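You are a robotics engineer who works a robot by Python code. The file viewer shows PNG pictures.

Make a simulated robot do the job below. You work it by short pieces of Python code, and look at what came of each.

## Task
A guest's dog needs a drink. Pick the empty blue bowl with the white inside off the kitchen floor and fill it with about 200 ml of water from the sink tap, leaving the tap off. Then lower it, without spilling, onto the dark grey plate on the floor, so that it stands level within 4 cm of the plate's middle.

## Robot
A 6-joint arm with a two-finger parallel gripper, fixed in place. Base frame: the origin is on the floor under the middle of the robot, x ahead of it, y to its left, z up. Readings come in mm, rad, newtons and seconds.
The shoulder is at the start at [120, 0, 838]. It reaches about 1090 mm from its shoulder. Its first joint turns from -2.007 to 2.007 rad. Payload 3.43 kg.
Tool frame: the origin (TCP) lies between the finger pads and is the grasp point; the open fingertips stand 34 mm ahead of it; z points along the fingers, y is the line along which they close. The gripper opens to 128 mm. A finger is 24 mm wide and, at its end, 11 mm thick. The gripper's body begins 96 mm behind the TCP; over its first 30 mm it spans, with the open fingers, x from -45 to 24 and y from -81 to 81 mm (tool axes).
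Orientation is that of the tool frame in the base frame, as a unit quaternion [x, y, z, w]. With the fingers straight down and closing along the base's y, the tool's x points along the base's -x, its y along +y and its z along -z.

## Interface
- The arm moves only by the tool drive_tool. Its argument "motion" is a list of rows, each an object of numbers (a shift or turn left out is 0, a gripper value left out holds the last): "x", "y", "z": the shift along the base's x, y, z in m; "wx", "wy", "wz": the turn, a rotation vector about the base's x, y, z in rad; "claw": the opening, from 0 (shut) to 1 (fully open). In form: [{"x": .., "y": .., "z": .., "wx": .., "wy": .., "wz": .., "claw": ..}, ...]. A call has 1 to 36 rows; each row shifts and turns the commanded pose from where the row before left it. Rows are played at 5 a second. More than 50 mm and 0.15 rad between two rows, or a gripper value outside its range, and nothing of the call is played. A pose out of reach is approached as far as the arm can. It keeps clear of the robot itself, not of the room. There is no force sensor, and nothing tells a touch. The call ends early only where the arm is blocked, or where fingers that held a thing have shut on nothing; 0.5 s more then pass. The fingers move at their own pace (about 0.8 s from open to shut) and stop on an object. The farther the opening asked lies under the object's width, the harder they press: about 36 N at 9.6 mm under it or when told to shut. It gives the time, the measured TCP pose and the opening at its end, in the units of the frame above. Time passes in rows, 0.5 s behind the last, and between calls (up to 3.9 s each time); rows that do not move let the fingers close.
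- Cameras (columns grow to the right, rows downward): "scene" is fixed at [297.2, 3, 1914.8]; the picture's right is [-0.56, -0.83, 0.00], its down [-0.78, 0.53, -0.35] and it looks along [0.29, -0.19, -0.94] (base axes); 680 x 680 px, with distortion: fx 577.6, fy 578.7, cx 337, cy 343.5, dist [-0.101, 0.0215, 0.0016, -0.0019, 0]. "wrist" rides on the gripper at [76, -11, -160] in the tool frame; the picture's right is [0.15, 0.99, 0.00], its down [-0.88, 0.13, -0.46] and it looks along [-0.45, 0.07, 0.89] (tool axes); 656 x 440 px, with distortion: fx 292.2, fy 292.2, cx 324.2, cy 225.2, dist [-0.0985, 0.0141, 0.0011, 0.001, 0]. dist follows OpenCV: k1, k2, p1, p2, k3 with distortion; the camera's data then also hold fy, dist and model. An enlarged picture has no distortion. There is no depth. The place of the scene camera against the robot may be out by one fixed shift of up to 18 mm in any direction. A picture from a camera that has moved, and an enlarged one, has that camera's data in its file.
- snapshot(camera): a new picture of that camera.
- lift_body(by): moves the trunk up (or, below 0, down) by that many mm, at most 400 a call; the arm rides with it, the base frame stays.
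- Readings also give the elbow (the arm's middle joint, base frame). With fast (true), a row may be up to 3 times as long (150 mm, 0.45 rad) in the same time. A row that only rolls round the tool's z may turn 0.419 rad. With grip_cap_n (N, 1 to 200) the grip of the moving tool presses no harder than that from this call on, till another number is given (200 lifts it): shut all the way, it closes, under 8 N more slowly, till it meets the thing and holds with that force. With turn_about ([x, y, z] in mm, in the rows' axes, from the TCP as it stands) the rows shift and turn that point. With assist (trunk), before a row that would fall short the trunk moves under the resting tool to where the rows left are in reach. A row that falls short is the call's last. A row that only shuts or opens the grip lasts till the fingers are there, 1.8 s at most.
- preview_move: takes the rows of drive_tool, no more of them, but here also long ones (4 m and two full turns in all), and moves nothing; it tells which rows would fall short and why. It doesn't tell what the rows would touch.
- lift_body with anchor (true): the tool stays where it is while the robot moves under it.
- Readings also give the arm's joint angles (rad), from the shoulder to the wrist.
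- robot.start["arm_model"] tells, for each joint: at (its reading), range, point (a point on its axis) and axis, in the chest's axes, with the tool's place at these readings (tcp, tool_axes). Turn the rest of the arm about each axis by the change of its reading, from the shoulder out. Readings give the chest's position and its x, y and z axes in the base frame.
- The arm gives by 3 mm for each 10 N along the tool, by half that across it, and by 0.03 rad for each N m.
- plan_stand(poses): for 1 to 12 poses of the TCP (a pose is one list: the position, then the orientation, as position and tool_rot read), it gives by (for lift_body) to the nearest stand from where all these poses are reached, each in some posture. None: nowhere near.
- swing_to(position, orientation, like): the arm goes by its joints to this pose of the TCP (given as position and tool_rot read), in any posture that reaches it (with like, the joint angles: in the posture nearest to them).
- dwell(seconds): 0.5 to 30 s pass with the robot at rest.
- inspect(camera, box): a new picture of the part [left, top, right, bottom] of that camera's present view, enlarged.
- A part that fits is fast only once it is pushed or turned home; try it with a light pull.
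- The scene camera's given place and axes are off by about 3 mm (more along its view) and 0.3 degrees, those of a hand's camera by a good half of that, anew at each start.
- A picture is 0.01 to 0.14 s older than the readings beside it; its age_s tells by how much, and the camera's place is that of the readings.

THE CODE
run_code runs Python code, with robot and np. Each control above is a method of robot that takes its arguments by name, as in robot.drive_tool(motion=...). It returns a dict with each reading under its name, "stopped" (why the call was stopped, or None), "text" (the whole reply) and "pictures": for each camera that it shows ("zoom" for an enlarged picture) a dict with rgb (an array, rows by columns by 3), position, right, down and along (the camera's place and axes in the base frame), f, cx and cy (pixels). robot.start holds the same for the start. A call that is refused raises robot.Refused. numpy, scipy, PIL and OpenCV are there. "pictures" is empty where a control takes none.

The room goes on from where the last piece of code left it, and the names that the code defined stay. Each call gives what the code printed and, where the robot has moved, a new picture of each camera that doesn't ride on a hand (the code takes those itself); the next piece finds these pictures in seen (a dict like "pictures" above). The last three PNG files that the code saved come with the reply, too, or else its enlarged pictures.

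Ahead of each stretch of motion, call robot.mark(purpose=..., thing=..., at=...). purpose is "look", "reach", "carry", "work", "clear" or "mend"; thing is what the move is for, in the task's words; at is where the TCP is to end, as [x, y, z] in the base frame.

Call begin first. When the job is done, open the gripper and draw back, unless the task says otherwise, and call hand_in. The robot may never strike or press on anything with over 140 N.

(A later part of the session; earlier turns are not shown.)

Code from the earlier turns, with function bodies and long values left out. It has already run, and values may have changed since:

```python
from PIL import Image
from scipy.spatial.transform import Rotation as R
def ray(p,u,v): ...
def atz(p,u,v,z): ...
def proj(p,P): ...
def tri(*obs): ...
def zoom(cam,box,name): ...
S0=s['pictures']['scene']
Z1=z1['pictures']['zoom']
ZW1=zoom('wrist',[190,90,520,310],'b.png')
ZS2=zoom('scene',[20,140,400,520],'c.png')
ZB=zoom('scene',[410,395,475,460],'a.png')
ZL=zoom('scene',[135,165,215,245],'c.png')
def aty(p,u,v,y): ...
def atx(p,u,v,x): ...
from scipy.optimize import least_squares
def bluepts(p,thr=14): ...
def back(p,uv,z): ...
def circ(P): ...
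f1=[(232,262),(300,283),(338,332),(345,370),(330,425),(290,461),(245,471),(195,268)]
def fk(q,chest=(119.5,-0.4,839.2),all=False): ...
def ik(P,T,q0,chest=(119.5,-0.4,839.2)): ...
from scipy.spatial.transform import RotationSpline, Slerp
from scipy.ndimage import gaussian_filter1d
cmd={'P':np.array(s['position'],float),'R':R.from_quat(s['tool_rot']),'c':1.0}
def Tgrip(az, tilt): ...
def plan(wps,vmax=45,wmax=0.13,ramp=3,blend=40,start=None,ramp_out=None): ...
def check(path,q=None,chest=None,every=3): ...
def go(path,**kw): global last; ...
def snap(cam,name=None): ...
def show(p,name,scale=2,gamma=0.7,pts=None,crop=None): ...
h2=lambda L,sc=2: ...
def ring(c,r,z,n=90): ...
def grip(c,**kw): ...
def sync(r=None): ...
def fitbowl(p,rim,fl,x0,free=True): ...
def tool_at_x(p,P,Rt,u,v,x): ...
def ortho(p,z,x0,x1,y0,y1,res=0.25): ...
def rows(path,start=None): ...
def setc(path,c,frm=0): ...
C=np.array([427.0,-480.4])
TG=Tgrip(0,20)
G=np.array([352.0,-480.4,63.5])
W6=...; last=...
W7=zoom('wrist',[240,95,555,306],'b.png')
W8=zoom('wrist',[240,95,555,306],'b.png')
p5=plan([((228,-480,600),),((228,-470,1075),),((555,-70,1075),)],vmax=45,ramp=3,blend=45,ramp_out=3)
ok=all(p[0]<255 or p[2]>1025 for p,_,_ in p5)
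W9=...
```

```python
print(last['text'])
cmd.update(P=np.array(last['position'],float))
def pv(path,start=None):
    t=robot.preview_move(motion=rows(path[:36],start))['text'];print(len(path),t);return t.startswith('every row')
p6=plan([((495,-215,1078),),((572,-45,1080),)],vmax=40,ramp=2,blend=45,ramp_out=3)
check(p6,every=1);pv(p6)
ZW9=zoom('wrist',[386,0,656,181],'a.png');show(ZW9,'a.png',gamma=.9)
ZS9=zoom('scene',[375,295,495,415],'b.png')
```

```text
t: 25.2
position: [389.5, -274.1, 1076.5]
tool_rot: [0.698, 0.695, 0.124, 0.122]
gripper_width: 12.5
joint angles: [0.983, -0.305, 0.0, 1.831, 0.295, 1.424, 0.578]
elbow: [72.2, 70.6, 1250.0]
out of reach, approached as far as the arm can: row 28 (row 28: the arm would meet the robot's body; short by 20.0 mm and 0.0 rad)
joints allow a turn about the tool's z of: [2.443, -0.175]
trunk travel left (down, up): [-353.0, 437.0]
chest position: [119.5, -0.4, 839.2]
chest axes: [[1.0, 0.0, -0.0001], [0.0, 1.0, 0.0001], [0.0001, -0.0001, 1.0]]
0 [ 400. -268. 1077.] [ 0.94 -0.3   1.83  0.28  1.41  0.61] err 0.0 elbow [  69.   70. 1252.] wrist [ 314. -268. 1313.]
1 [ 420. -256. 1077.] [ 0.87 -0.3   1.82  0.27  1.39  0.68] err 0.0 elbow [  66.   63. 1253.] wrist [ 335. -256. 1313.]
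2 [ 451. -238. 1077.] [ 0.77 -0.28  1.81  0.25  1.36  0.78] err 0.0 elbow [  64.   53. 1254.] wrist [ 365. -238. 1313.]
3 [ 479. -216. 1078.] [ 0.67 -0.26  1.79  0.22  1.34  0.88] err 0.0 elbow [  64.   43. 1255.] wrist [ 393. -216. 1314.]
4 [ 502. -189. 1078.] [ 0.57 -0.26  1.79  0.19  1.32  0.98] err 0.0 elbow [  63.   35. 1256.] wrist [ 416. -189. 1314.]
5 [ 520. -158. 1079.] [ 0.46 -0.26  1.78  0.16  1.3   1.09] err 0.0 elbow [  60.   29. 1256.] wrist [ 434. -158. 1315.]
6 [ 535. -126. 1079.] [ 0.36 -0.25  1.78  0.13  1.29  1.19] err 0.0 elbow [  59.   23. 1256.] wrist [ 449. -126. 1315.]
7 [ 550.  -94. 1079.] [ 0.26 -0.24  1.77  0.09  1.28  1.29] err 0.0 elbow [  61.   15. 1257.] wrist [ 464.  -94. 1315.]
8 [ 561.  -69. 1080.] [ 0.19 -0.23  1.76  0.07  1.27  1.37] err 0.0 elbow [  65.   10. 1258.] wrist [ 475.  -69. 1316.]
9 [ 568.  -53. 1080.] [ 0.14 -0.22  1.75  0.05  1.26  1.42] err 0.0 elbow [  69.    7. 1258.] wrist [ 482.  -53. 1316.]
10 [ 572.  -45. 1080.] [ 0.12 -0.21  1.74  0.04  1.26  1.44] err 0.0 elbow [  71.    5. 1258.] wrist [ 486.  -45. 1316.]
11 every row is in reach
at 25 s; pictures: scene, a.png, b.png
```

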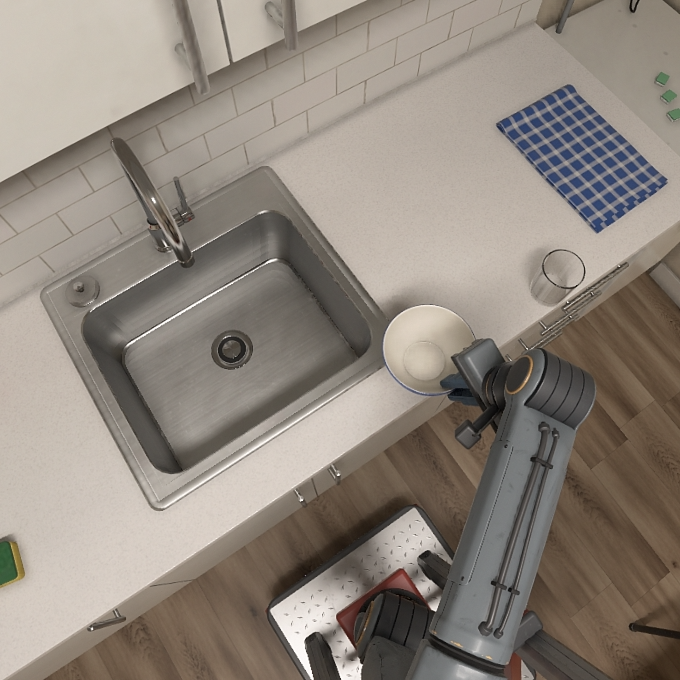

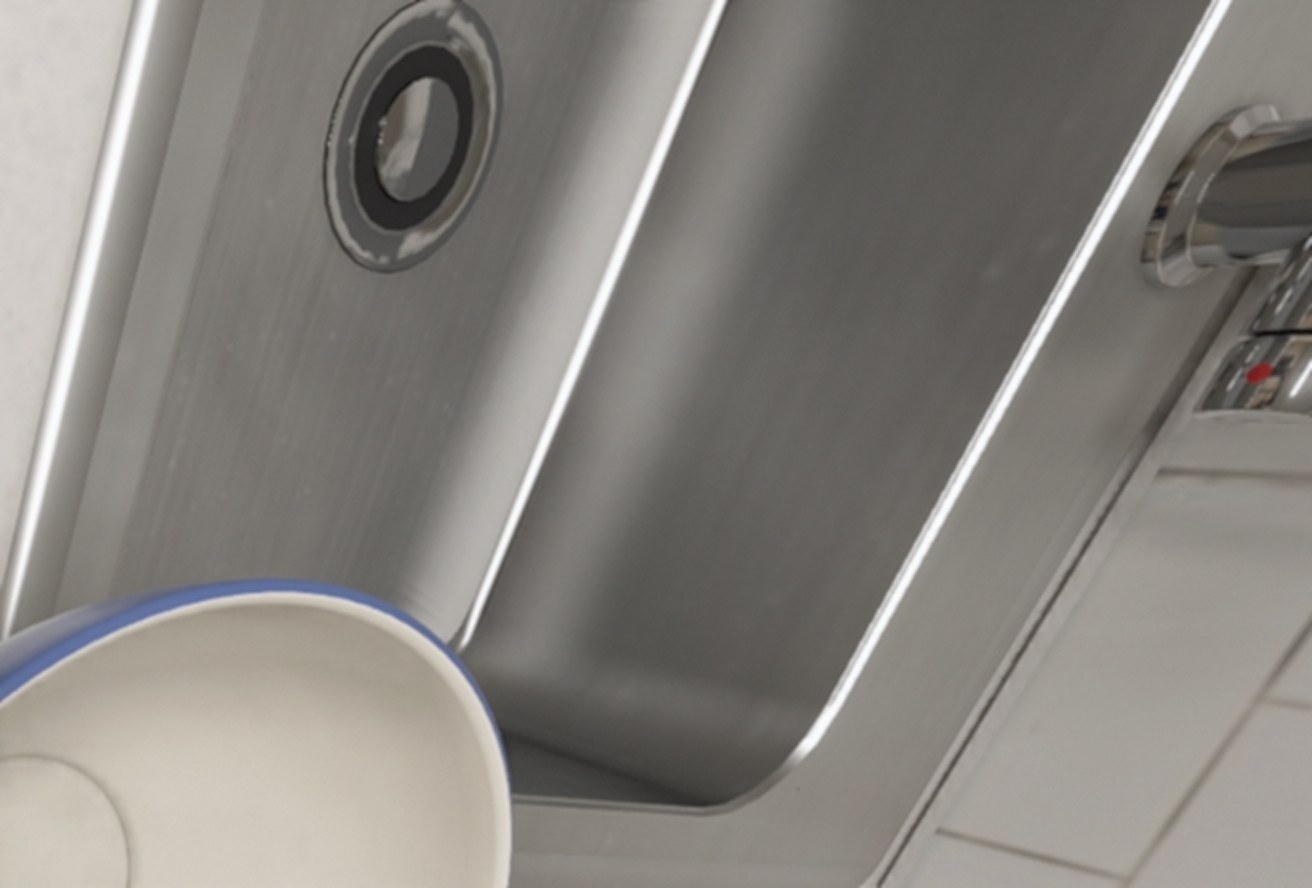

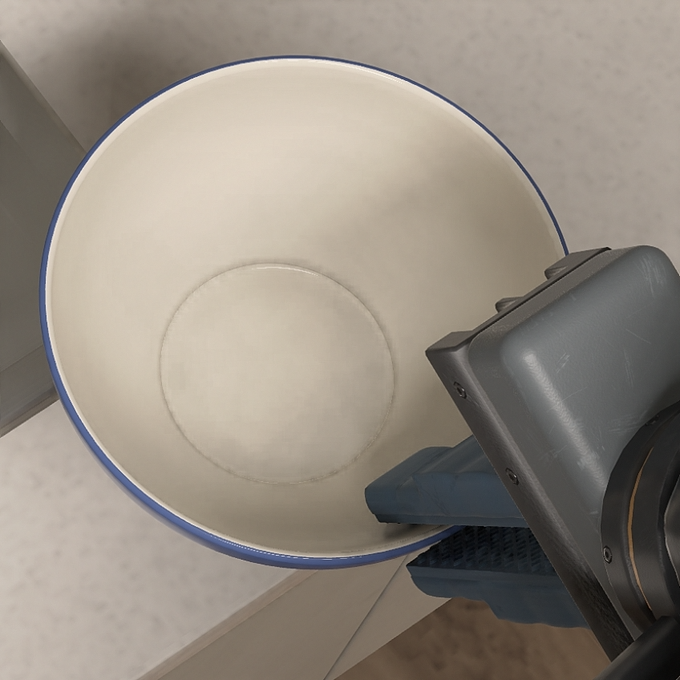

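```python
W10=zoom('wrist',[240,95,555,306],'b.png')
rimH=h2([(850,86),(760,98),(660,139),(570,201),(490,285),(420,388),(375,490),(355,590),(360,680),(625,851),(740,819),(850,745),(950,640),(1030,515),(1083,330),(1068,220),(1015,142),(940,100)])
flH=h2([(610,248),(670,265),(702,310),(709,365),(685,450),(630,513),(555,545),(530,270)])
P_=np.array(last['position']);R_=R.from_quat(last['tool_rot'])
xh,e=fitbowl(W10,rimH,flH,P_+[75,0,-62]);print('wrist',xh,e,'rel',xh[:3]-P_)
rimS=[(300,58),(200,75),(120,125),(65,205),(46,300),(62,390),(120,480),(200,531),(310,556),(400,547),(400,79),(480,127),(540,195),(566,252)]
flS=[(270,263),(210,280),(170,325),(160,370),(180,435),(230,475),(285,484),(350,461),(388,415),(396,370),(378,315),(330,275)]
xs,e=fitbowl(ZS9,rimS,flS,P_+[75,0,-62]);print('scene',xs,e)
print('red dot',tri((ZW9,*h2([(1259,374)])[0]),(ZL,469,463)))
dW=h2([(385,271),(345,250),(324,180),(335,100),(370,35),(420,1),(480,15),(503,80),(493,160),(450,238)])
dS=[(387,342),(412,351),(424,375),(412,401),(387,411),(362,401),(351,376),(362,352)]
for zz in (750,760,770,780): print(zz,circ(back(ZW9,dW,zz)),circ(back(ZS2,dS,zz)),atz(ZW1,285,313,zz))
go(p6);print(last['text'])
W11=snap('wrist');show(W11,'a.png',gamma=0.9)
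```

```text
wrist [ 464.724 -275.578 1012.193    0.       0.005] 0.8747962294832516 rel [ 75.224  -1.478 -64.307]
scene [ 466.713 -287.805 1003.623    0.004    0.003] 0.5459025488147017
red dot (array([955.2, -99.3, 965.2]), [4.4, 4.4])
750 [761.469 -39.162  44.675   0.442] [768.498 -44.624  45.278   0.874] [764.822 -35.461 750.   ]
760 [752.148 -42.546  43.725   0.433] [764.451 -44.215  44.889   0.866] [758.912 -36.79  760.   ]
770 [742.827 -45.931  42.775   0.424] [760.405 -43.806  44.5     0.859] [753.002 -38.12  770.   ]
780 [733.506 -49.315  41.825   0.414] [756.359 -43.397  44.112   0.851] [747.091 -39.45  780.   ]
t 27.9 pos [568.3, -47.9, 1077.9] dP [-3.7 -2.9 -2.1] dR [0.001 0.001 0.002] grip 12.5 stopped None
t: 27.9
position: [568.3, -47.9, 1077.9]
tool_rot: [0.696, 0.697, 0.123, 0.122]
gripper_width: 12.5
joint angles: [0.129, -0.222, 0.0, 1.756, 0.049, 1.262, 1.431]
elbow: [70.9, 8.6, 1254.5]
joints allow a turn about the tool's z of: [1.571, -4.363]
trunk travel left (down, up): [-353.0, 437.0]
chest position: [119.5, -0.3, 839.2]
chest axes: [[1.0, 0.0, -0.0001], [0.0, 1.0, 0.0], [0.0001, 0.0, 1.0]]
at 28 s; pictures: scene, b.png, a.png
```

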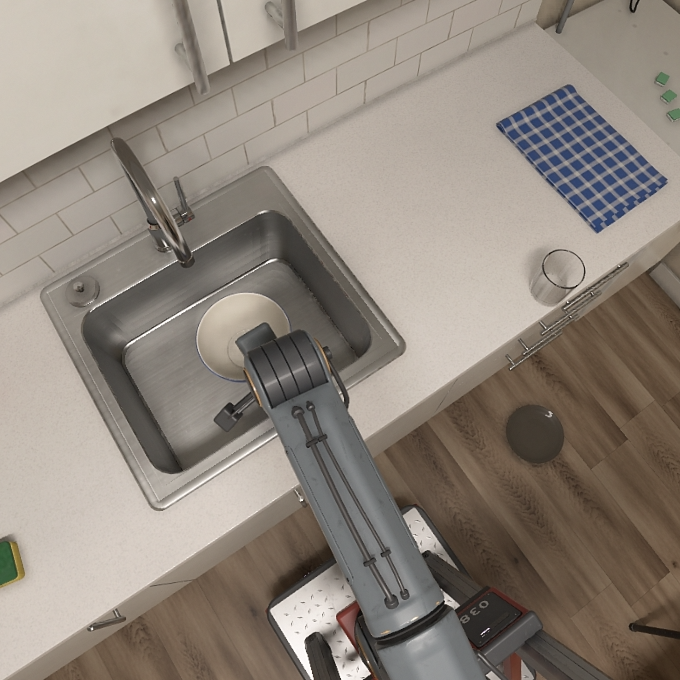

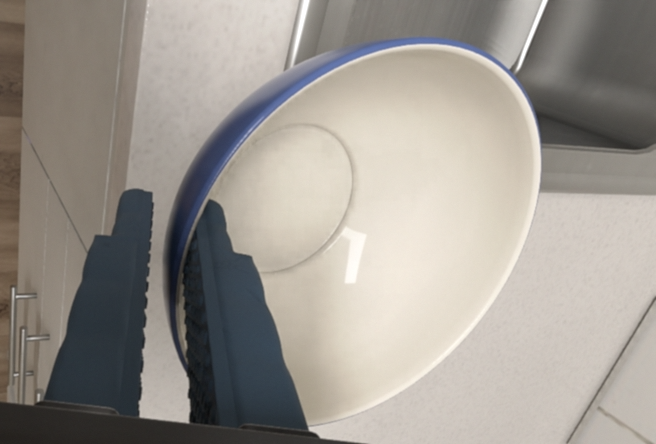

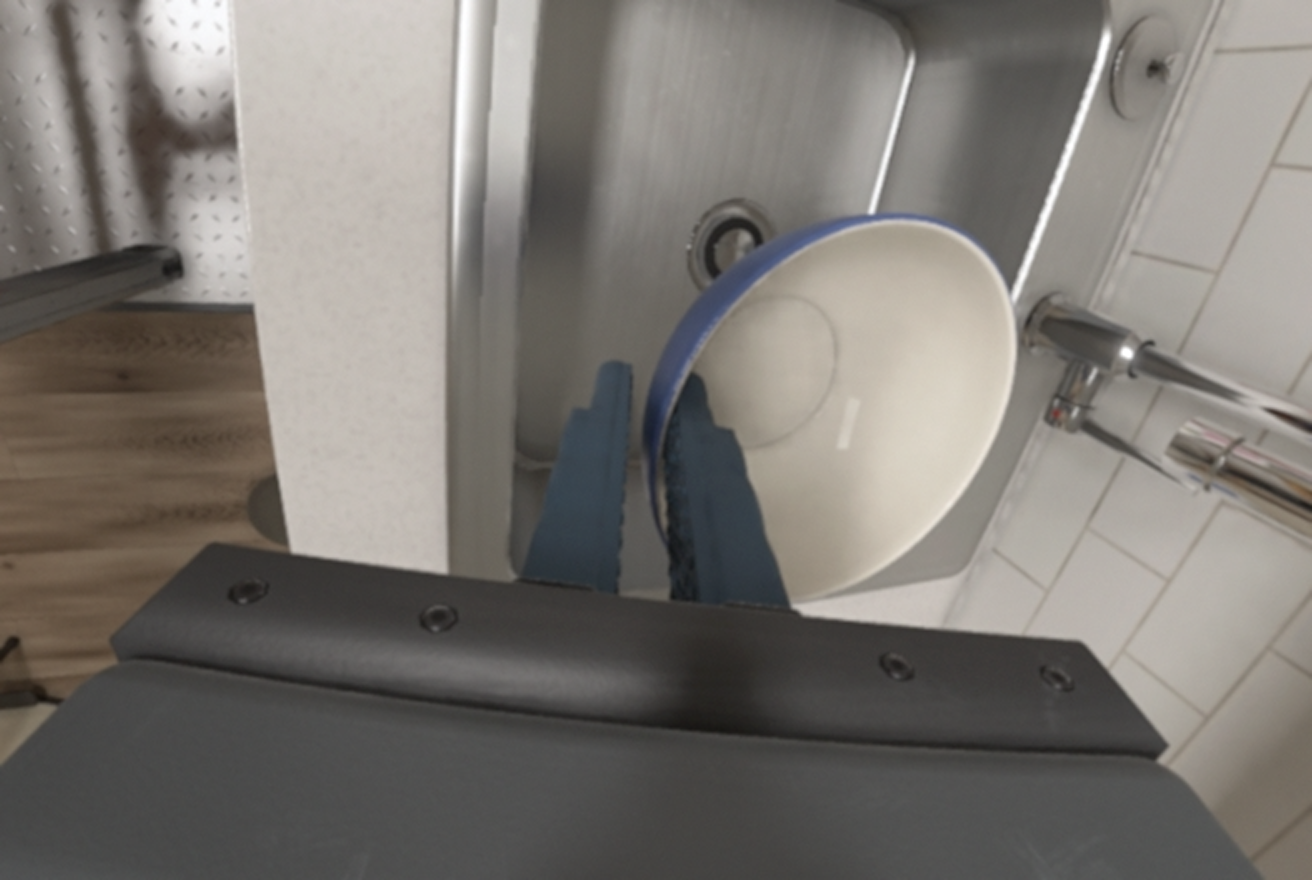

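```python
ZF=zoom('wrist',[476,140,656,270],'a.png');show(ZF,'a.png',gamma=1)
ZD=zoom('wrist',[315,85,425,159],'b.png');show(ZD,'b.png',gamma=1)
ZP=zoom('scene',[480,380,594,494],'c.png')
```

```text
at 28 s; pictures: a.png, b.png, c.png
```

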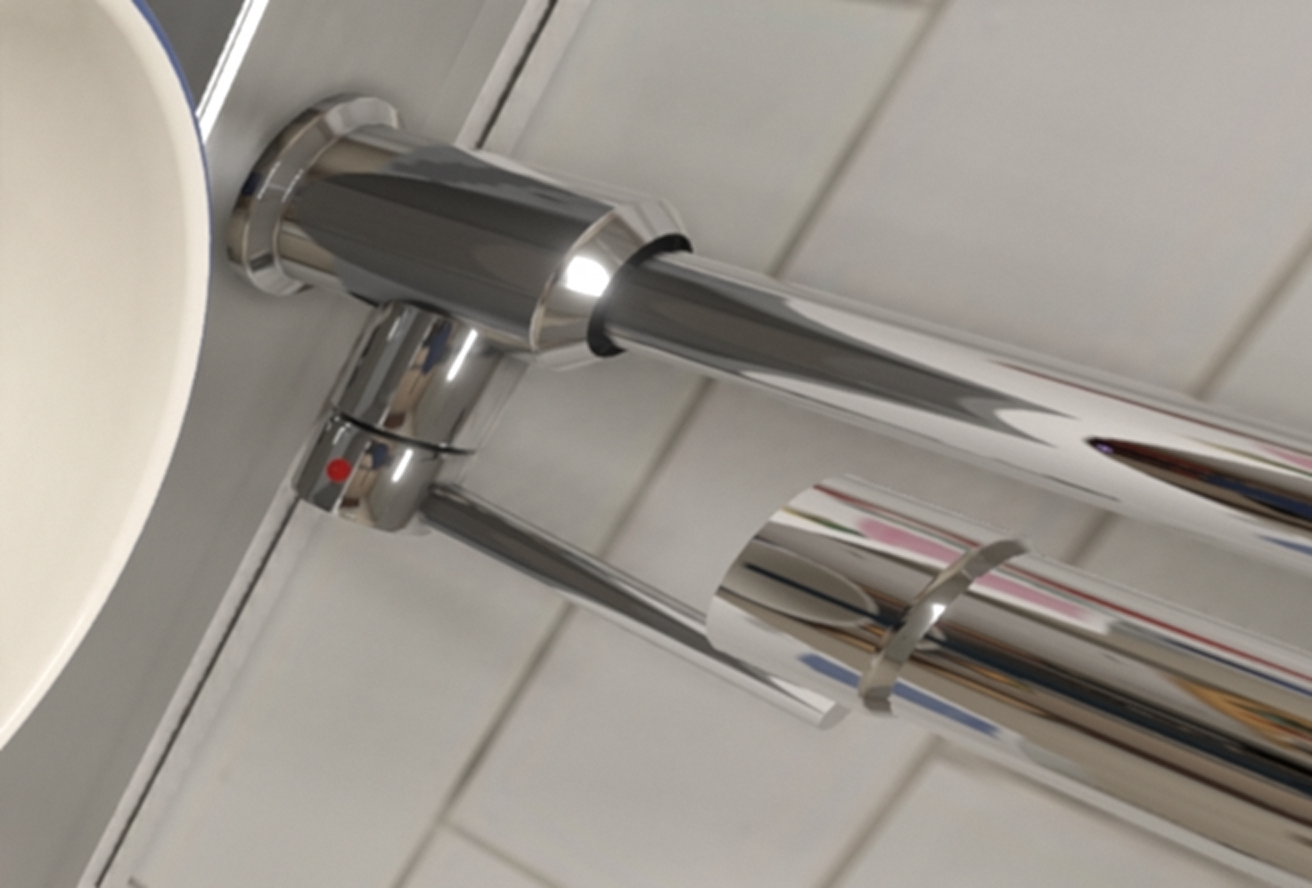

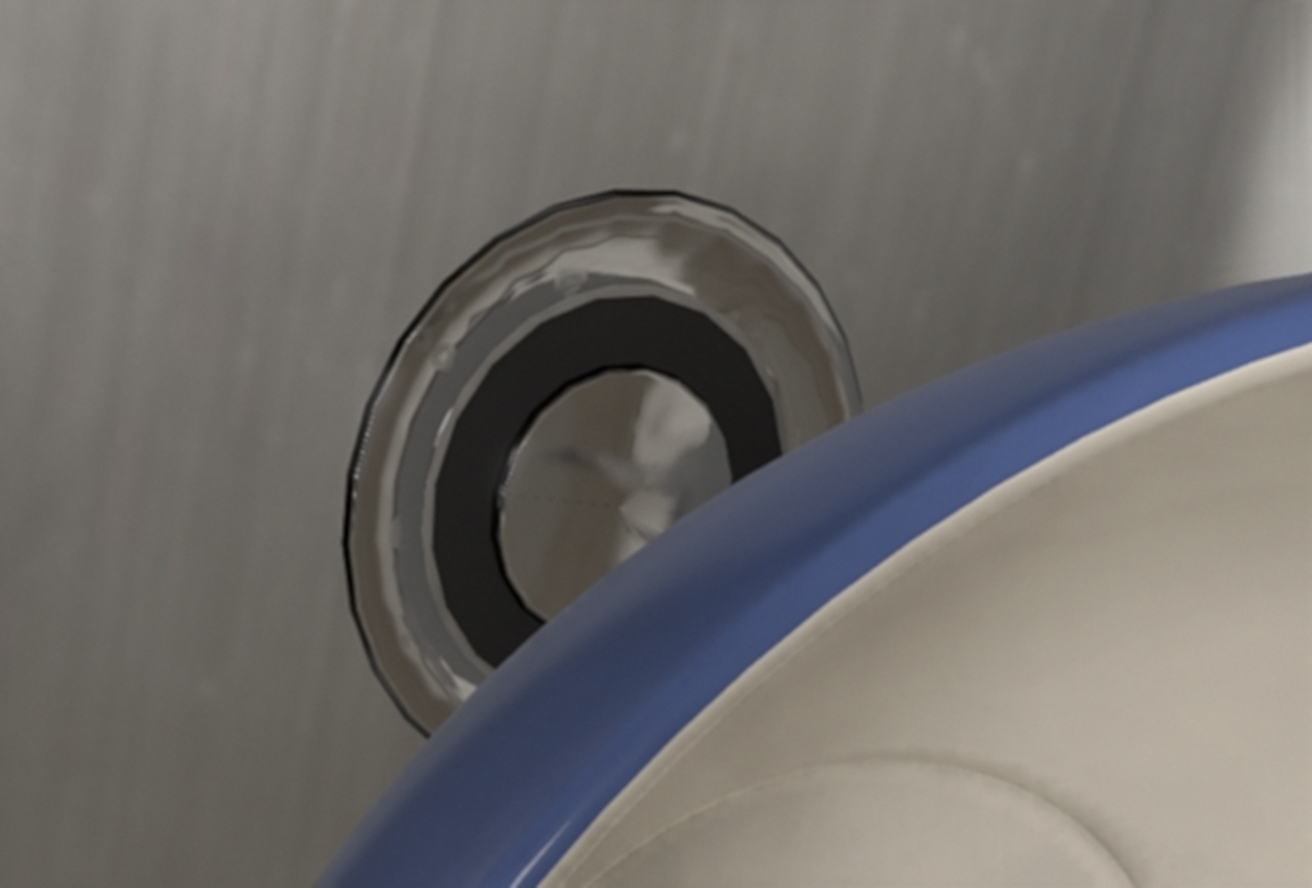

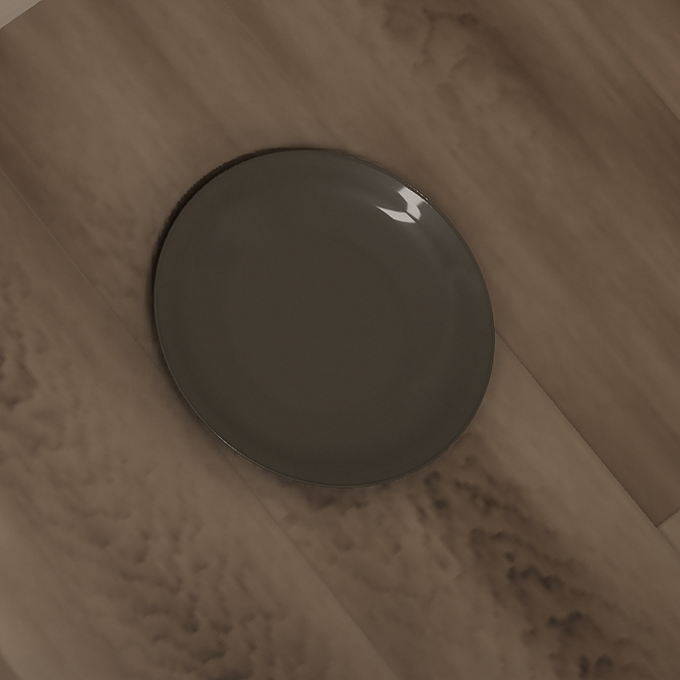

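```python
def cen(p,pts,z):
    c=circ(back(p,pts,z));return proj(p,[c[0],c[1],z])[0]
dD=h2([(430,737),(372,670),(345,540),(368,405),(440,287),(555,207),(680,194),(790,252),(858,400)])
H2=lambda u,v:tuple(h2([(u,v)])[0])
pairs={'drain':[(ZS2,*cen(ZS2,dS,755)),(ZD,*cen(ZD,dD,755)),(ZW9,*cen(ZW9,dW,755)),(ZW1,285,313)],
'dot':[(ZL,469,463),(ZF,*H2(338,470)),(ZW9,*H2(1259,374))],
'levertop':[(ZL,346,119),(ZF,*H2(838,710))],
'leverroot':[(ZL,426,373),(ZF,*H2(436,503))],
'spout':[(Z1,423,602),(ZF,*H2(782,562))],
'spoutring':[(Z1,411,577),(ZF,*H2(944,626))],
'body':[(Z1,320,527),(ZF,*H2(313,194))],
'corner':[(ZS2,251,657),(ZW1,617,213)]}
for k,v in pairs.items(): print(k,tri(*v), tri(*v[1:]) if len(v)>2 else '')
def fix(p,x):
    q=dict(p);Rr=R.from_rotvec(x[3:6]);q['position']=p['position']+x[:3]
    for k in('right','down','along'):q[k]=Rr.apply(p[k])
    return q
def perp(p,u,v,X):
    o,d=ray(p,u,v);e=X-o;return e-d*(e@d)
def tri2(obs):
    A=np.zeros((3,3));b=np.zeros(3)
    for p,u,v in obs:
        o,d=ray(p,u,v);M=np.eye(3)-np.outer(d,d);A+=M;b+=M@o
    return np.linalg.solve(A,b)
known=[(ZS9,*cen(ZS9,rimS,1075),xh[:3]+[0.3,0,66]),(ZB,*cen(ZB,f1,6),np.array([445.3,-478.1,6]))]
def res(x):
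    out=[]
    for k,v in pairs.items():
        obs=[(fix(v[0][0],x),)+tuple(v[0][1:])]+v[1:];X=tri2(obs)
        for o in obs: out+=list(perp(*o,X)/1.5)
    for p,u,v,X in known: out+=list(perp(fix(p,x),u,v,X)/1.2)
    out.append((xs[2]+x[2]-xh[2])/4)
    return np.r_[out,x[:3]/12,x[3:]/0.005]
SX=least_squares(res,np.zeros(6)).x;print(SX)
F={}
for k,v in pairs.items():
    F[k],e=tri((fix(v[0][0],SX),)+tuple(v[0][1:]),*v[1:]);print(k,F[k],e)
pl=[(305,150),(220,175),(170,228),(154,305),(175,385),(230,447),(340,486),(420,465),(475,408),(495,335),(472,250),(420,193),(360,160)]
for zz in (10,20,30): print('plate',zz,circ(back(fix(ZP,SX),pl,zz)),atz(W9,*H2(376,416),zz))
print('wall',[atz(fix(Z1,SX),u,v,920) for u,v in [(150,487),(668,205)]],[atz(ZF,*H2(u,v),920) for u,v in [(130,870),(580,10)]])
print('tile corner',tri((fix(Z1,SX),515,180),(ZF,*H2(443,822))))
```

```text
drain (array([768.7, -38. , 744.4]), [7.0, 2.4, 1.8, 3.4]) (array([770.3, -35.4, 740.9]), [0.7, 0.6, 1.2])
dot (array([958.6, -97.6, 962.8]), [6.2, 3.3, 3.1]) (array([960. , -94.4, 961.9]), [0.4, 0.4])
levertop (array([ 979.6, -107.8, 1065.4]), [4.9, 4.9]) 
leverroot (array([ 978.6, -101.7,  975.7]), [4.6, 4.6]) 
spout (array([ 788.9,  -41.4, 1114.3]), [5.2, 5.2]) 
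spoutring (array([ 790.5,  -41.7, 1131. ]), [5.3, 5.3]) 
body (array([973.6, -36.4, 915.2]), [0.8, 0.8]) 
corner (array([520.9, 216.4, 924.1]), [4.1, 4.1]) 
[-4.42   8.987  0.475 -0.001 -0.002  0.003]
drain [771.  -35.4 740.3] [0.6, 0.7, 0.5, 1.3]
dot [959.2 -94.3 962.2] [0.3, 0.5, 0.4]
levertop [ 975.7 -101.9 1067.6] [0.2, 0.2]
leverroot [973.8 -95.7 979.5] [0.1, 0.1]
spout [ 784.7  -35.9 1116.7] [0.7, 0.7]
spoutring [ 786.5  -36.2 1133. ] [0.8, 0.8]
body [969.2 -31.  919.2] [4.1, 4.1]
corner [524.  229.  906.7] [2.6, 2.6]
plate 10 [ 237.825 -757.582   99.554    0.665] [ 232.122 -756.414   10.   ]
plate 20 [ 238.113 -753.543   99.031    0.662] [ 232.874 -751.803   20.   ]
plate 30 [ 238.402 -749.504   98.509    0.658] [ 233.627 -747.191   30.   ]
wall [array([1036.031,   31.259,  920.   ]), array([1036.992, -264.052,  920.   ])] [array([1035.156, -262.212,  920.   ]), array([1034.44 ,   18.006,  920.   ])]
tile corner (array([1037.9, -192. ,  989.9]), [0.7, 0.7])
at 28 s; pictures: none, as the robot has not moved
```

```python
print('front edge',[atz(W11,*H2(u,v),917).round(0) for u,v in [(538,10),(522,250),(512,450)]])
p7=plan([((680,-36,1020),),((690,-35,930),),((703,-34,860),),((703,-34,820),)],vmax=32,ramp=2,blend=22,ramp_out=4)
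check(p7,every=2)
if pv(p7):
    go(p7)
    W12=snap('wrist');show(W12,'a.png',gamma=0.9)
    zoom('scene',[140,250,360,470],'b.png')
```

```text
front edge [array([552.,  84., 917.]), array([553., -22., 917.]), array([ 553., -137.,  917.])]
0 [ 581.  -44. 1075.] [ 0.12 -0.19  1.74  0.04  1.25  1.45] err 0.0 elbow [  79.    4. 1259.] wrist [ 495.  -44. 1311.]
2 [ 628.  -40. 1049.] [ 0.09 -0.09  1.7   0.03  1.18  1.47] err 0.0 elbow [ 122.   -1. 1261.] wrist [ 542.  -40. 1285.]
4 [ 677.  -36. 1010.] [0.08 0.02 1.68 0.03 1.1  1.49] err 0.0 elbow [ 170.   -4. 1258.] wrist [ 591.  -36. 1245.]
6 [688. -35. 947.] [0.07 0.07 1.78 0.03 0.95 1.49] err 0.0 elbow [ 188.   -5. 1256.] wrist [ 602.  -35. 1183.]
8 [698. -34. 884.] [0.07 0.13 1.86 0.03 0.81 1.48] err 0.0 elbow [ 212.   -7. 1251.] wrist [ 612.  -34. 1120.]
10 [703. -34. 839.] [0.07 0.17 1.91 0.04 0.71 1.48] err 0.0 elbow [ 232.   -8. 1246.] wrist [ 617.  -34. 1075.]
12 [703. -34. 820.] [0.07 0.19 1.94 0.04 0.66 1.48] err 0.0 elbow [ 240.   -9. 1244.] wrist [ 617.  -34. 1056.]
13 every row is in reach
t 30.9 pos [701.6, -35.1, 818.4] dP [-1.4 -1.1 -1.6] dR [-0.    -0.001  0.001] grip 12.5 stopped None
at 31 s; pictures: scene, a.png, b.png
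```

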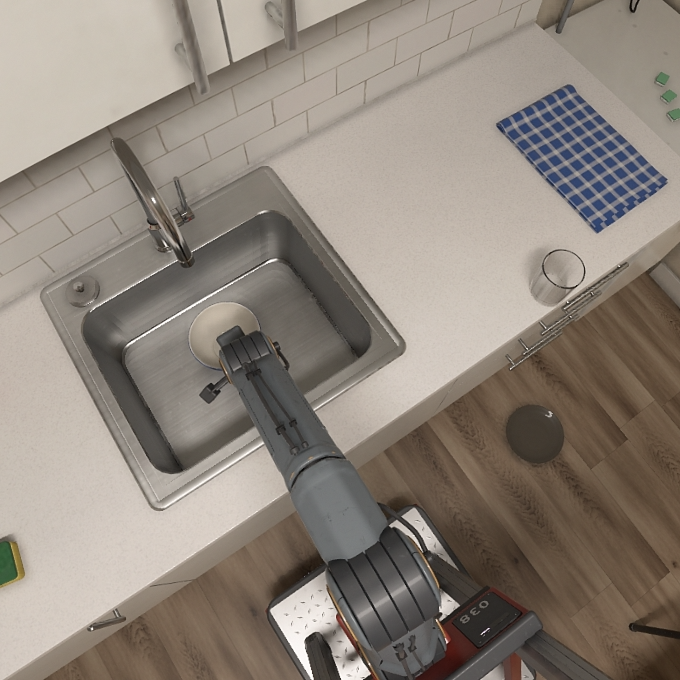

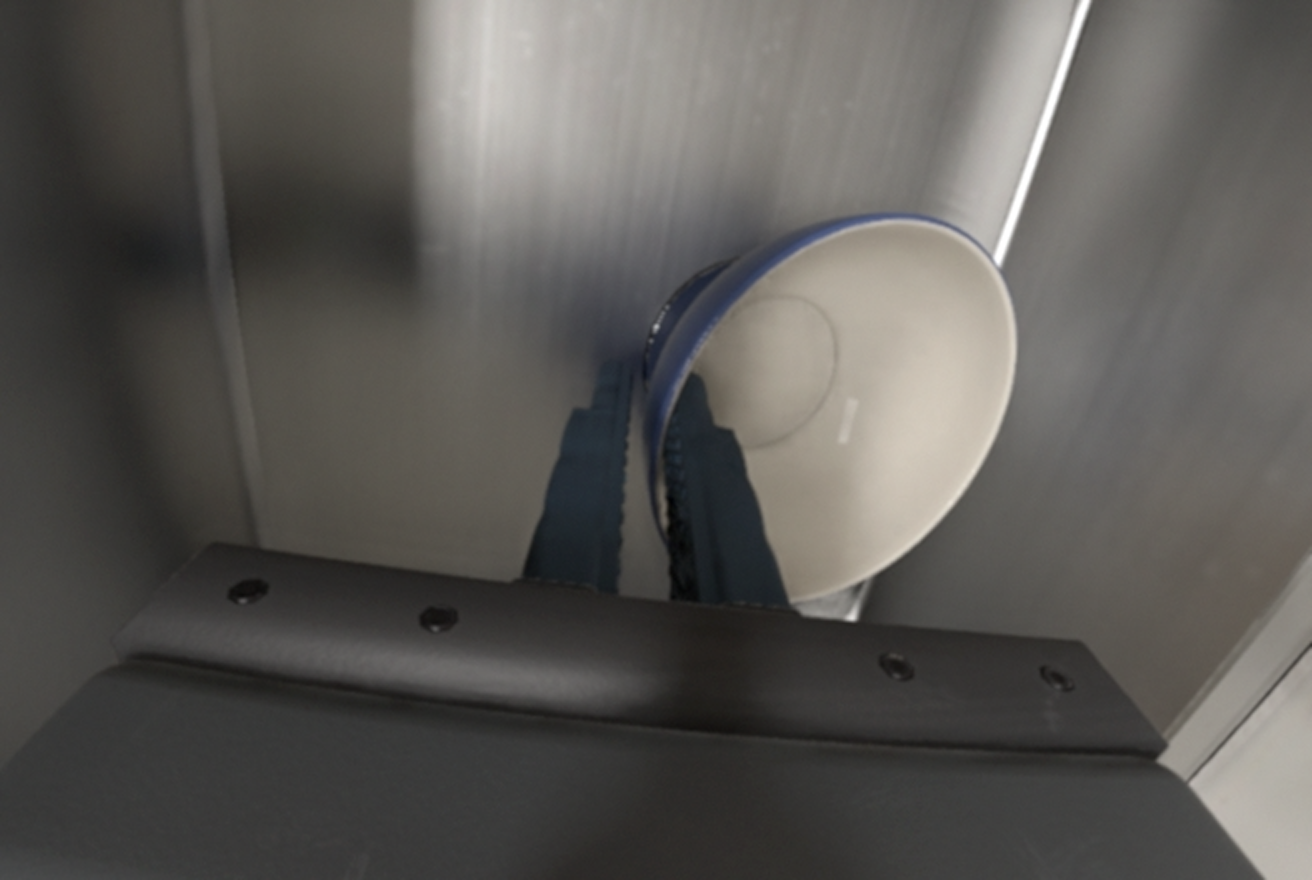

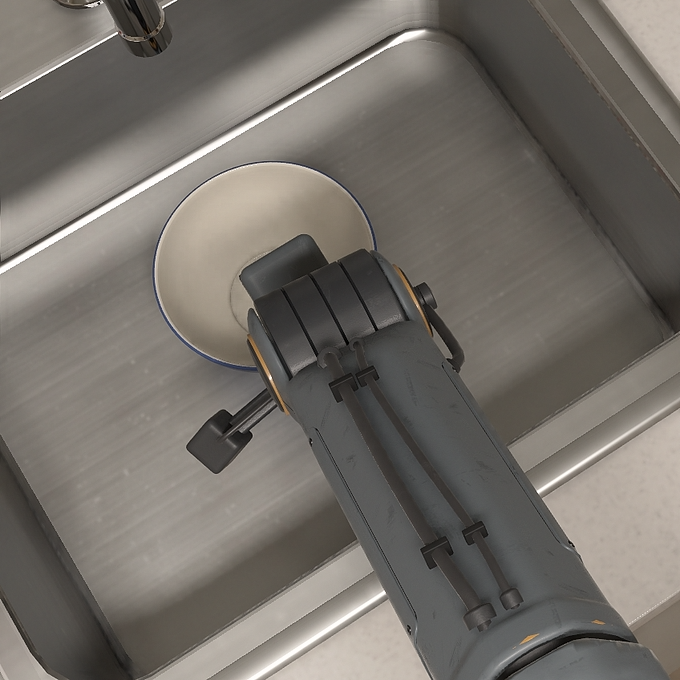

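```python
for zz in (736,740,744,748): print(zz,[np.hypot(*(atz(W12,*H2(u,v),zz)[:2]-[771,-35.4])).round(1) for u,v in [(643,358),(651,322),(672,292),(700,270),(725,260)]])
def rimshift(a,b):
    # shift (px) of the far rim between two equal wrist enlargements
    out=[]
    for (v0,v1,u0,u1) in [(150,190,520,565),(200,230,178,215)]:
        f=lambda p:np.gradient(gaussian_filter1d(p['rgb'][v0:v1,u0:u1,0].astype(float),1.2,axis=1),axis=1)
        g=lambda d:(lambda w:(w*np.arange(w.shape[1])).sum()/w.sum())(np.abs(d)**4)
        out.append(round(g(f(b))-g(f(a)),2))
    return out
BOX=[240,95,555,306]
ref=zoom('wrist',BOX,'a.png')
go(plan([((703,-34,806),)],vmax=5,ramp=1))
cur=zoom('wrist',BOX,'b.png');print(rimshift(ref,cur))
```

```text
736 [np.float64(44.6), np.float64(46.0), np.float64(46.0), np.float64(46.1), np.float64(46.1)]
740 [np.float64(46.2), np.float64(48.0), np.float64(48.0), np.float64(47.8), np.float64(47.4)]
744 [np.float64(47.9), np.float64(49.9), np.float64(49.9), np.float64(49.5), np.float64(48.7)]
748 [np.float64(49.6), np.float64(51.8), np.float64(51.9), np.float64(51.2), np.float64(50.2)]
t 32.1 pos [699.8, -35.9, 804.2] dP [-3.2 -1.9 -1.8] dR [-0.    -0.001  0.001] grip 12.5 stopped None
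[np.float64(-0.05), np.float64(-0.03)]
at 32 s; pictures: scene, a.png, b.png
```

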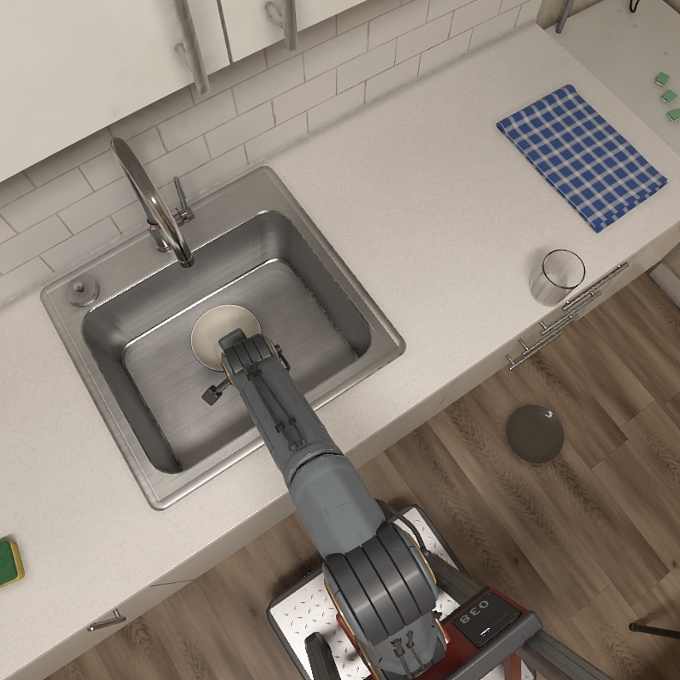

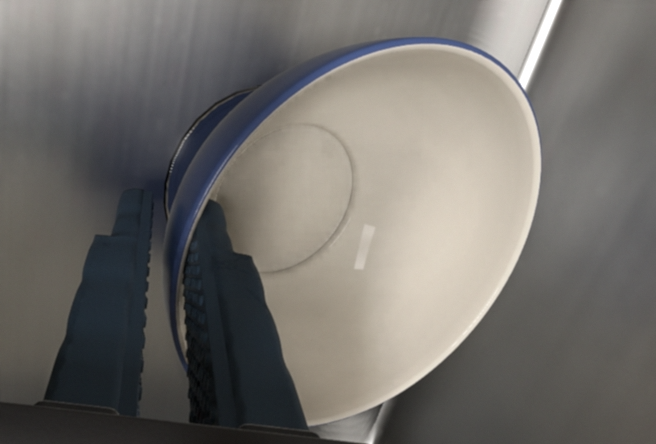

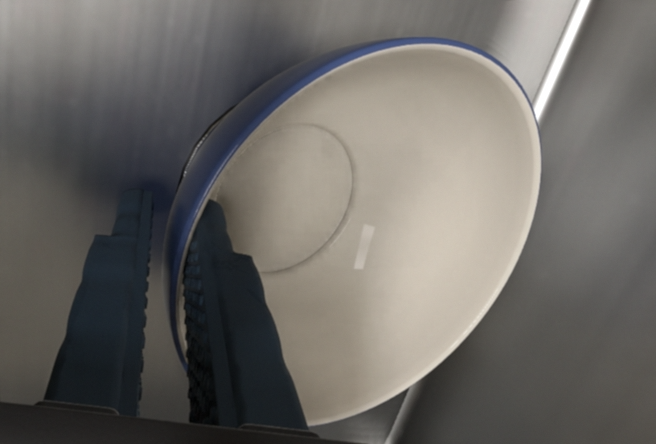

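```python
go(plan([((703,-34,800.5),)],vmax=3,ramp=0))
cur=zoom('wrist',BOX,'b.png');print(rimshift(ref,cur))
```

```text
t 32.7 pos [699.8, -36.2, 803.0] dP [-3.2 -2.2  2.5] dR [-0.002 -0.013  0.003] grip 12.5 stopped None
[np.float64(0.4), np.float64(-0.4)]
at 33 s; pictures: scene, b.png
```

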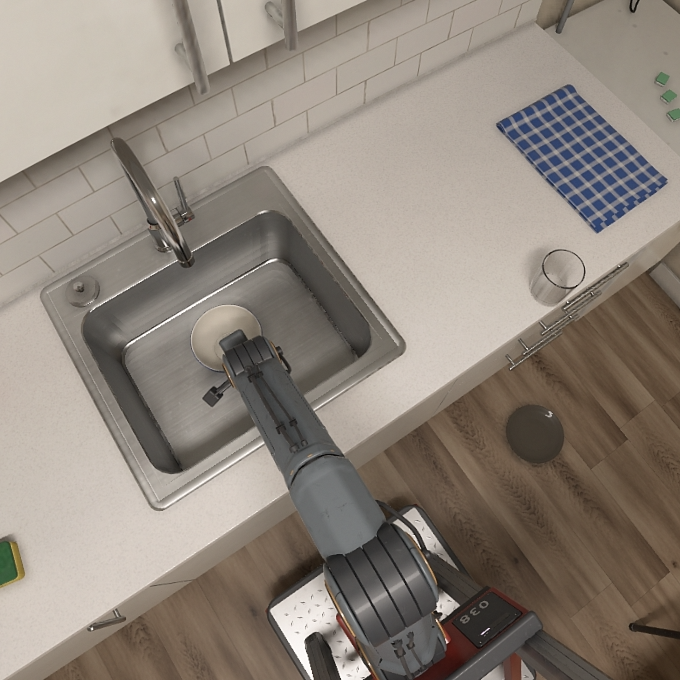

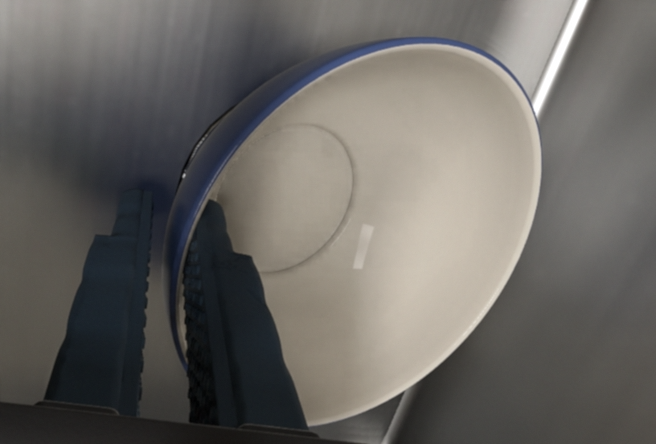

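```python
Z1c=fix(Z1,SX)
neck=np.array([aty(Z1c,u,v,-36) for u,v in [(423,602),(411,577),(360,480),(290,360),(220,240),(160,140),(122,100)]]);print(neck.round(0))
print('upper cab',[[atz(fix(S0,SX),u,v,zz).round(0) for u,v in [(5,180),(232,64)]] for zz in (1350,1400,1450)])
a_=np.linspace(0,np.pi,30)
NECK=np.r_[np.linspace([974,-36,920],[974,-36,1230],30),np.c_[882+92*np.cos(a_),np.full(30,-36),1200+92*np.sin(a_)],np.linspace([790,-36,1230],[785,-36,1122],14)]
def boxpts(lo,hi,n=6):
    g=np.meshgrid(*[np.linspace(l,h,max(2,int((h-l)/n)+1)) for l,h in zip(lo,hi)]);return np.stack([x.ravel() for x in g],1)
def handpts(c):
    w=64*c
    return np.r_[boxpts([-12,w,-5],[12,w+12,34]),boxpts([-12,-w-12,-5],[12,-w,34]),boxpts([-12,w,-96],[12,w+17,-5]),boxpts([-12,-w-17,-96],[12,-w,-5]),boxpts([-45,-81,-160],[24,81,-96],10),boxpts([30,-31,-195],[100,9,-150],10),boxpts([-50,-55,-300],[50,55,-160],12)]
from scipy.spatial import cKDTree
NT=cKDTree(NECK)
def clear(path):
    o=[]
    for p,r,c in path:
        X=r.apply(handpts(c))+p
        d=NT.query(X)[0].min()-14
        ins=np.minimum.reduce([X[:,0]-553,925-X[:,0],X[:,1]+262,195-X[:,1]])
        k=np.maximum.reduce([X[:,2]-925,ins,425-X[:,0]]).min()
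        o.append((int(d),int(k),int(1036-X[:,0].max())))
    print('clear (neck,counter,wall)',o)
def Tfwd(yaw,pitch):
    return R.from_euler('z',yaw,degrees=True)*R.from_euler('y',-(90-pitch),degrees=True)*R.from_quat([0,1,0,0])
TL=R.from_euler('x',4,degrees=True)*Tfwd(25,25);print(TL.as_matrix().T)
LP=np.array([975.3,-100.6,1049]);GL=LP-TL.apply([0,0,14]);PRE=GL-TL.apply([0,0,62]);print(GL,PRE)
st=dict(cmd);st['c']=0.3
sl=Slerp([0,1],R.concatenate([TG,TL]))
p8=plan([((693,-34,852),TG),((693,-50,950),sl(0.03)),((745,-165,1030),sl(0.5)),(PRE-TL.apply([0,0,35])+[0,-10,-8],sl(0.97)),(PRE,TL)],vmax=40,wmax=0.14,ramp=2,blend=22,start=st)
check(p8,every=2);clear(p8);clear([(GL,TL,0.3)]);pv(p8,st)
```

```text
[[ 779.  -36. 1126.]
 [ 776.  -36. 1149.]
 [ 782.  -36. 1209.]
 [ 809.  -36. 1248.]
 [ 834.  -36. 1284.]
 [ 860.  -36. 1307.]
 [ 920.  -36. 1266.]]
upper cab [[array([ 871.,  110., 1350.]), array([ 870., -211., 1350.])], [array([ 819.,  102., 1400.]), array([ 819., -191., 1400.])], [array([ 768.,   93., 1450.]), array([ 768., -172., 1450.])]]
[[-0.383 -0.115 -0.917]
 [-0.423  0.904  0.063]
 [ 0.821  0.412 -0.395]]
[ 963.8   -106.362 1054.528] [ 912.874 -131.879 1079.01 ]
0 [701. -34. 813.] [0.07 0.2  1.95 0.04 0.65 1.48] err 0.0 elbow [ 241.   -9. 1243.] wrist [ 615.  -34. 1049.]
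2 [693. -38. 878.] [0.08 0.12 1.89 0.03 0.78 1.46] err 0.0 elbow [ 208.   -7. 1252.] wrist [ 606.  -38. 1113.]
4 [697. -57. 952.] [0.11 0.06 1.79 0.03 0.89 1.34] err 0.0 elbow [ 184.   -7. 1256.] wrist [ 597.  -53. 1183.]
6 [712. -91. 979.] [0.17 0.03 1.79 0.08 0.78 1.02] err 0.0 elbow [ 172.   -9. 1258.] wrist [ 582.  -82. 1194.]
8 [ 727. -125. 1002.] [0.26 0.02 1.8  0.22 0.68 0.6 ] err 0.0 elbow [ 166.  -13. 1259.] wrist [ 570. -119. 1198.]
10 [ 743. -157. 1025.] [0.35 0.03 1.78 0.48 0.62 0.09] err 0.0 elbow [ 170.  -19. 1258.] wrist [ 562. -163. 1199.]
12 [ 777. -163. 1043.] [ 0.39  0.09  1.72  0.74  0.61 -0.39] err 0.0 elbow [ 192.  -30. 1254.] wrist [ 579. -188. 1195.]
14 [ 818. -160. 1059.] [ 0.4   0.18  1.62  0.97  0.66 -0.81] err 0.0 elbow [ 225.  -45. 1246.] wrist [ 609. -210. 1189.]
16 [ 858. -158. 1075.] [ 0.42  0.29  1.48  1.11  0.77 -1.15] err 0.0 elbow [ 264.  -65. 1231.] wrist [ 647. -235. 1187.]
18 [ 903. -140. 1081.] [ 0.39  0.41  1.33  1.17  0.84 -1.34] err 0.0 elbow [ 307.  -79. 1209.] wrist [ 696. -241. 1181.]
19 [ 913. -132. 1079.] [ 0.38  0.43  1.3   1.17  0.84 -1.35] err 0.0 elbow [ 316.  -79. 1205.] wrist [ 707. -235. 1178.]
clear (neck,counter,wall) [(115, 16, 292), (110, 19, 296), (83, 26, 299), (64, 51, 300), (54, 80, 296), (52, 87, 287), (51, 92, 278), (55, 96, 270), (63, 101, 262), (73, 88, 255), (83, 74, 248), (85, 75, 235), (79, 79, 218), (72, 85, 200), (68, 95, 183), (64, 106, 159), (63, 117, 135), (61, 124, 110), (53, 121, 87), (49, 119, 77)]
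clear (neck,counter,wall) [(14, 95, 26)]
20 every row is in reach
at 33 s; pictures: scene
```

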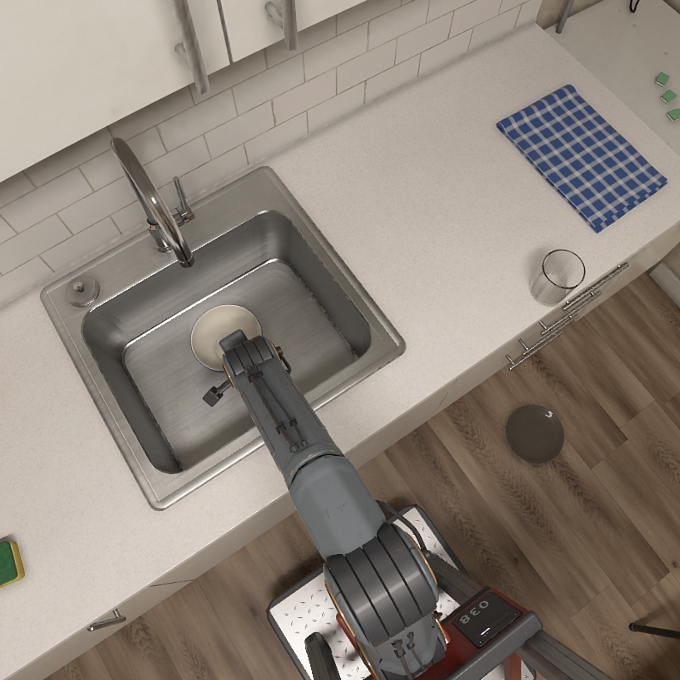

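```python
robot.mark(purpose='clear',thing='blue bowl with the white inside',at=[703,-34,801])
grip(0.3)
assert last['gripper_width']>30
robot.mark(purpose='reach',thing='sink tap',at=GL.round(0).tolist())
go(p8)
W13=snap('wrist');show(W13,'a.png',gamma=0.9,pts=[(proj(W13,np.linspace(F['leverroot'],F['levertop'],12)),(255,0,0))])
SB=[168,282,282,396]
E0=zoom('scene',SB,'b.png')
```

```text
t 33.5 pos [700.7, -36.0, 800.0] dP [-2.3 -2.  -0.5] dR [ 0.001 -0.005  0.003] grip 38.6 stopped None
t 37.9 pos [910.4, -132.6, 1075.7] dP [-2.5 -0.7 -3.3] dR [-0.002  0.004 -0.001] grip 38.6 stopped None
at 38 s; pictures: scene, a.png, b.png
```

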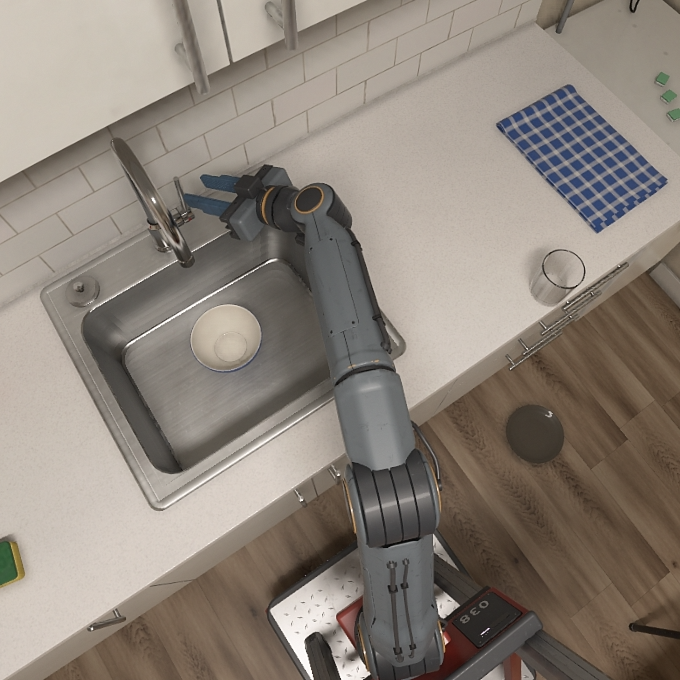

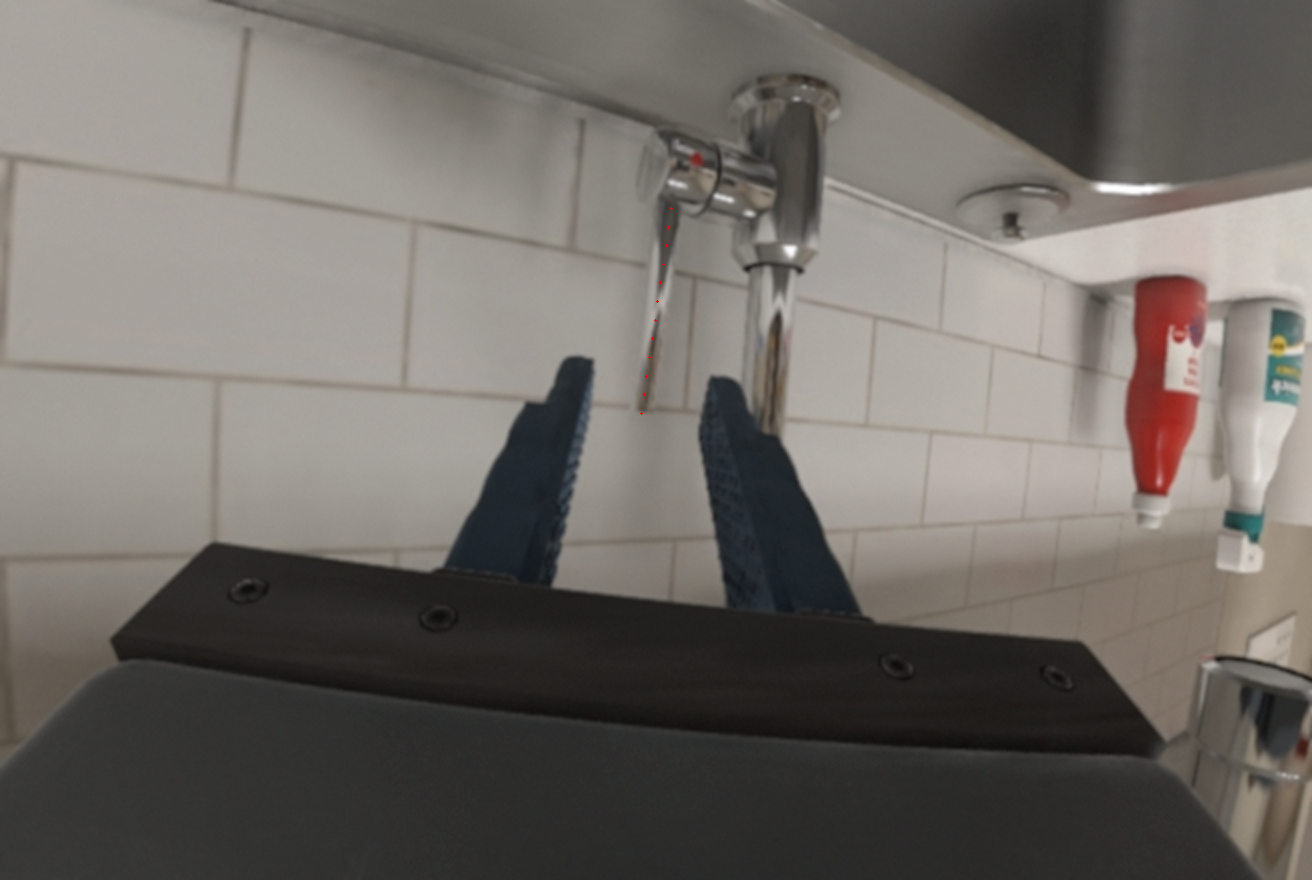

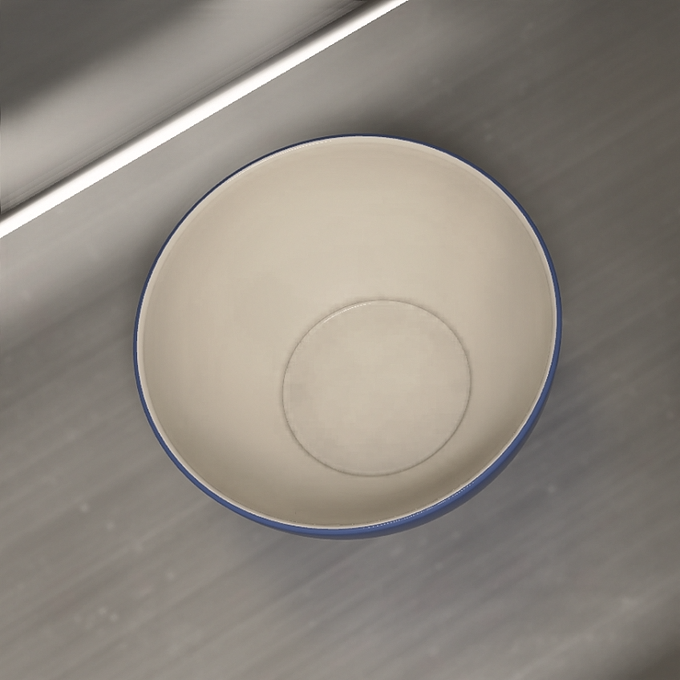

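```python
LB=[255,55,405,215]
L0=zoom('wrist',LB,'a.png')
LS=[135,165,215,245]
GL2=GL+TL.apply([0,2.3,0])+[2,0.7,2.5]
go(plan([(GL2,TL)],vmax=20,ramp=1,ramp_out=3))
L1=zoom('wrist',LB,'a.png')
grip(0,grip_cap_n=20)
L2=zoom('wrist',LB,'b.png')
Image.fromarray(np.vstack([L0['rgb'],L1['rgb'],L2['rgb']])).save('a.png')
zoom('scene',[120,150,234,264],'b.png')
E1=zoom('scene',[150,240,310,400],'c.png')
```

```text
t 39.6 pos [962.1, -105.2, 1054.8] dP [-2.7 -1.6 -2.4] dR [0.001 0.003 0.001] grip 38.6 stopped None
t 41.7 pos [961.4, -106.7, 1055.6] dP [-3.4 -3.1 -1.6] dR [-0.003 -0.003 -0.005] grip 11.4 stopped None
at 42 s; pictures: scene, a.png, b.png, c.png
```

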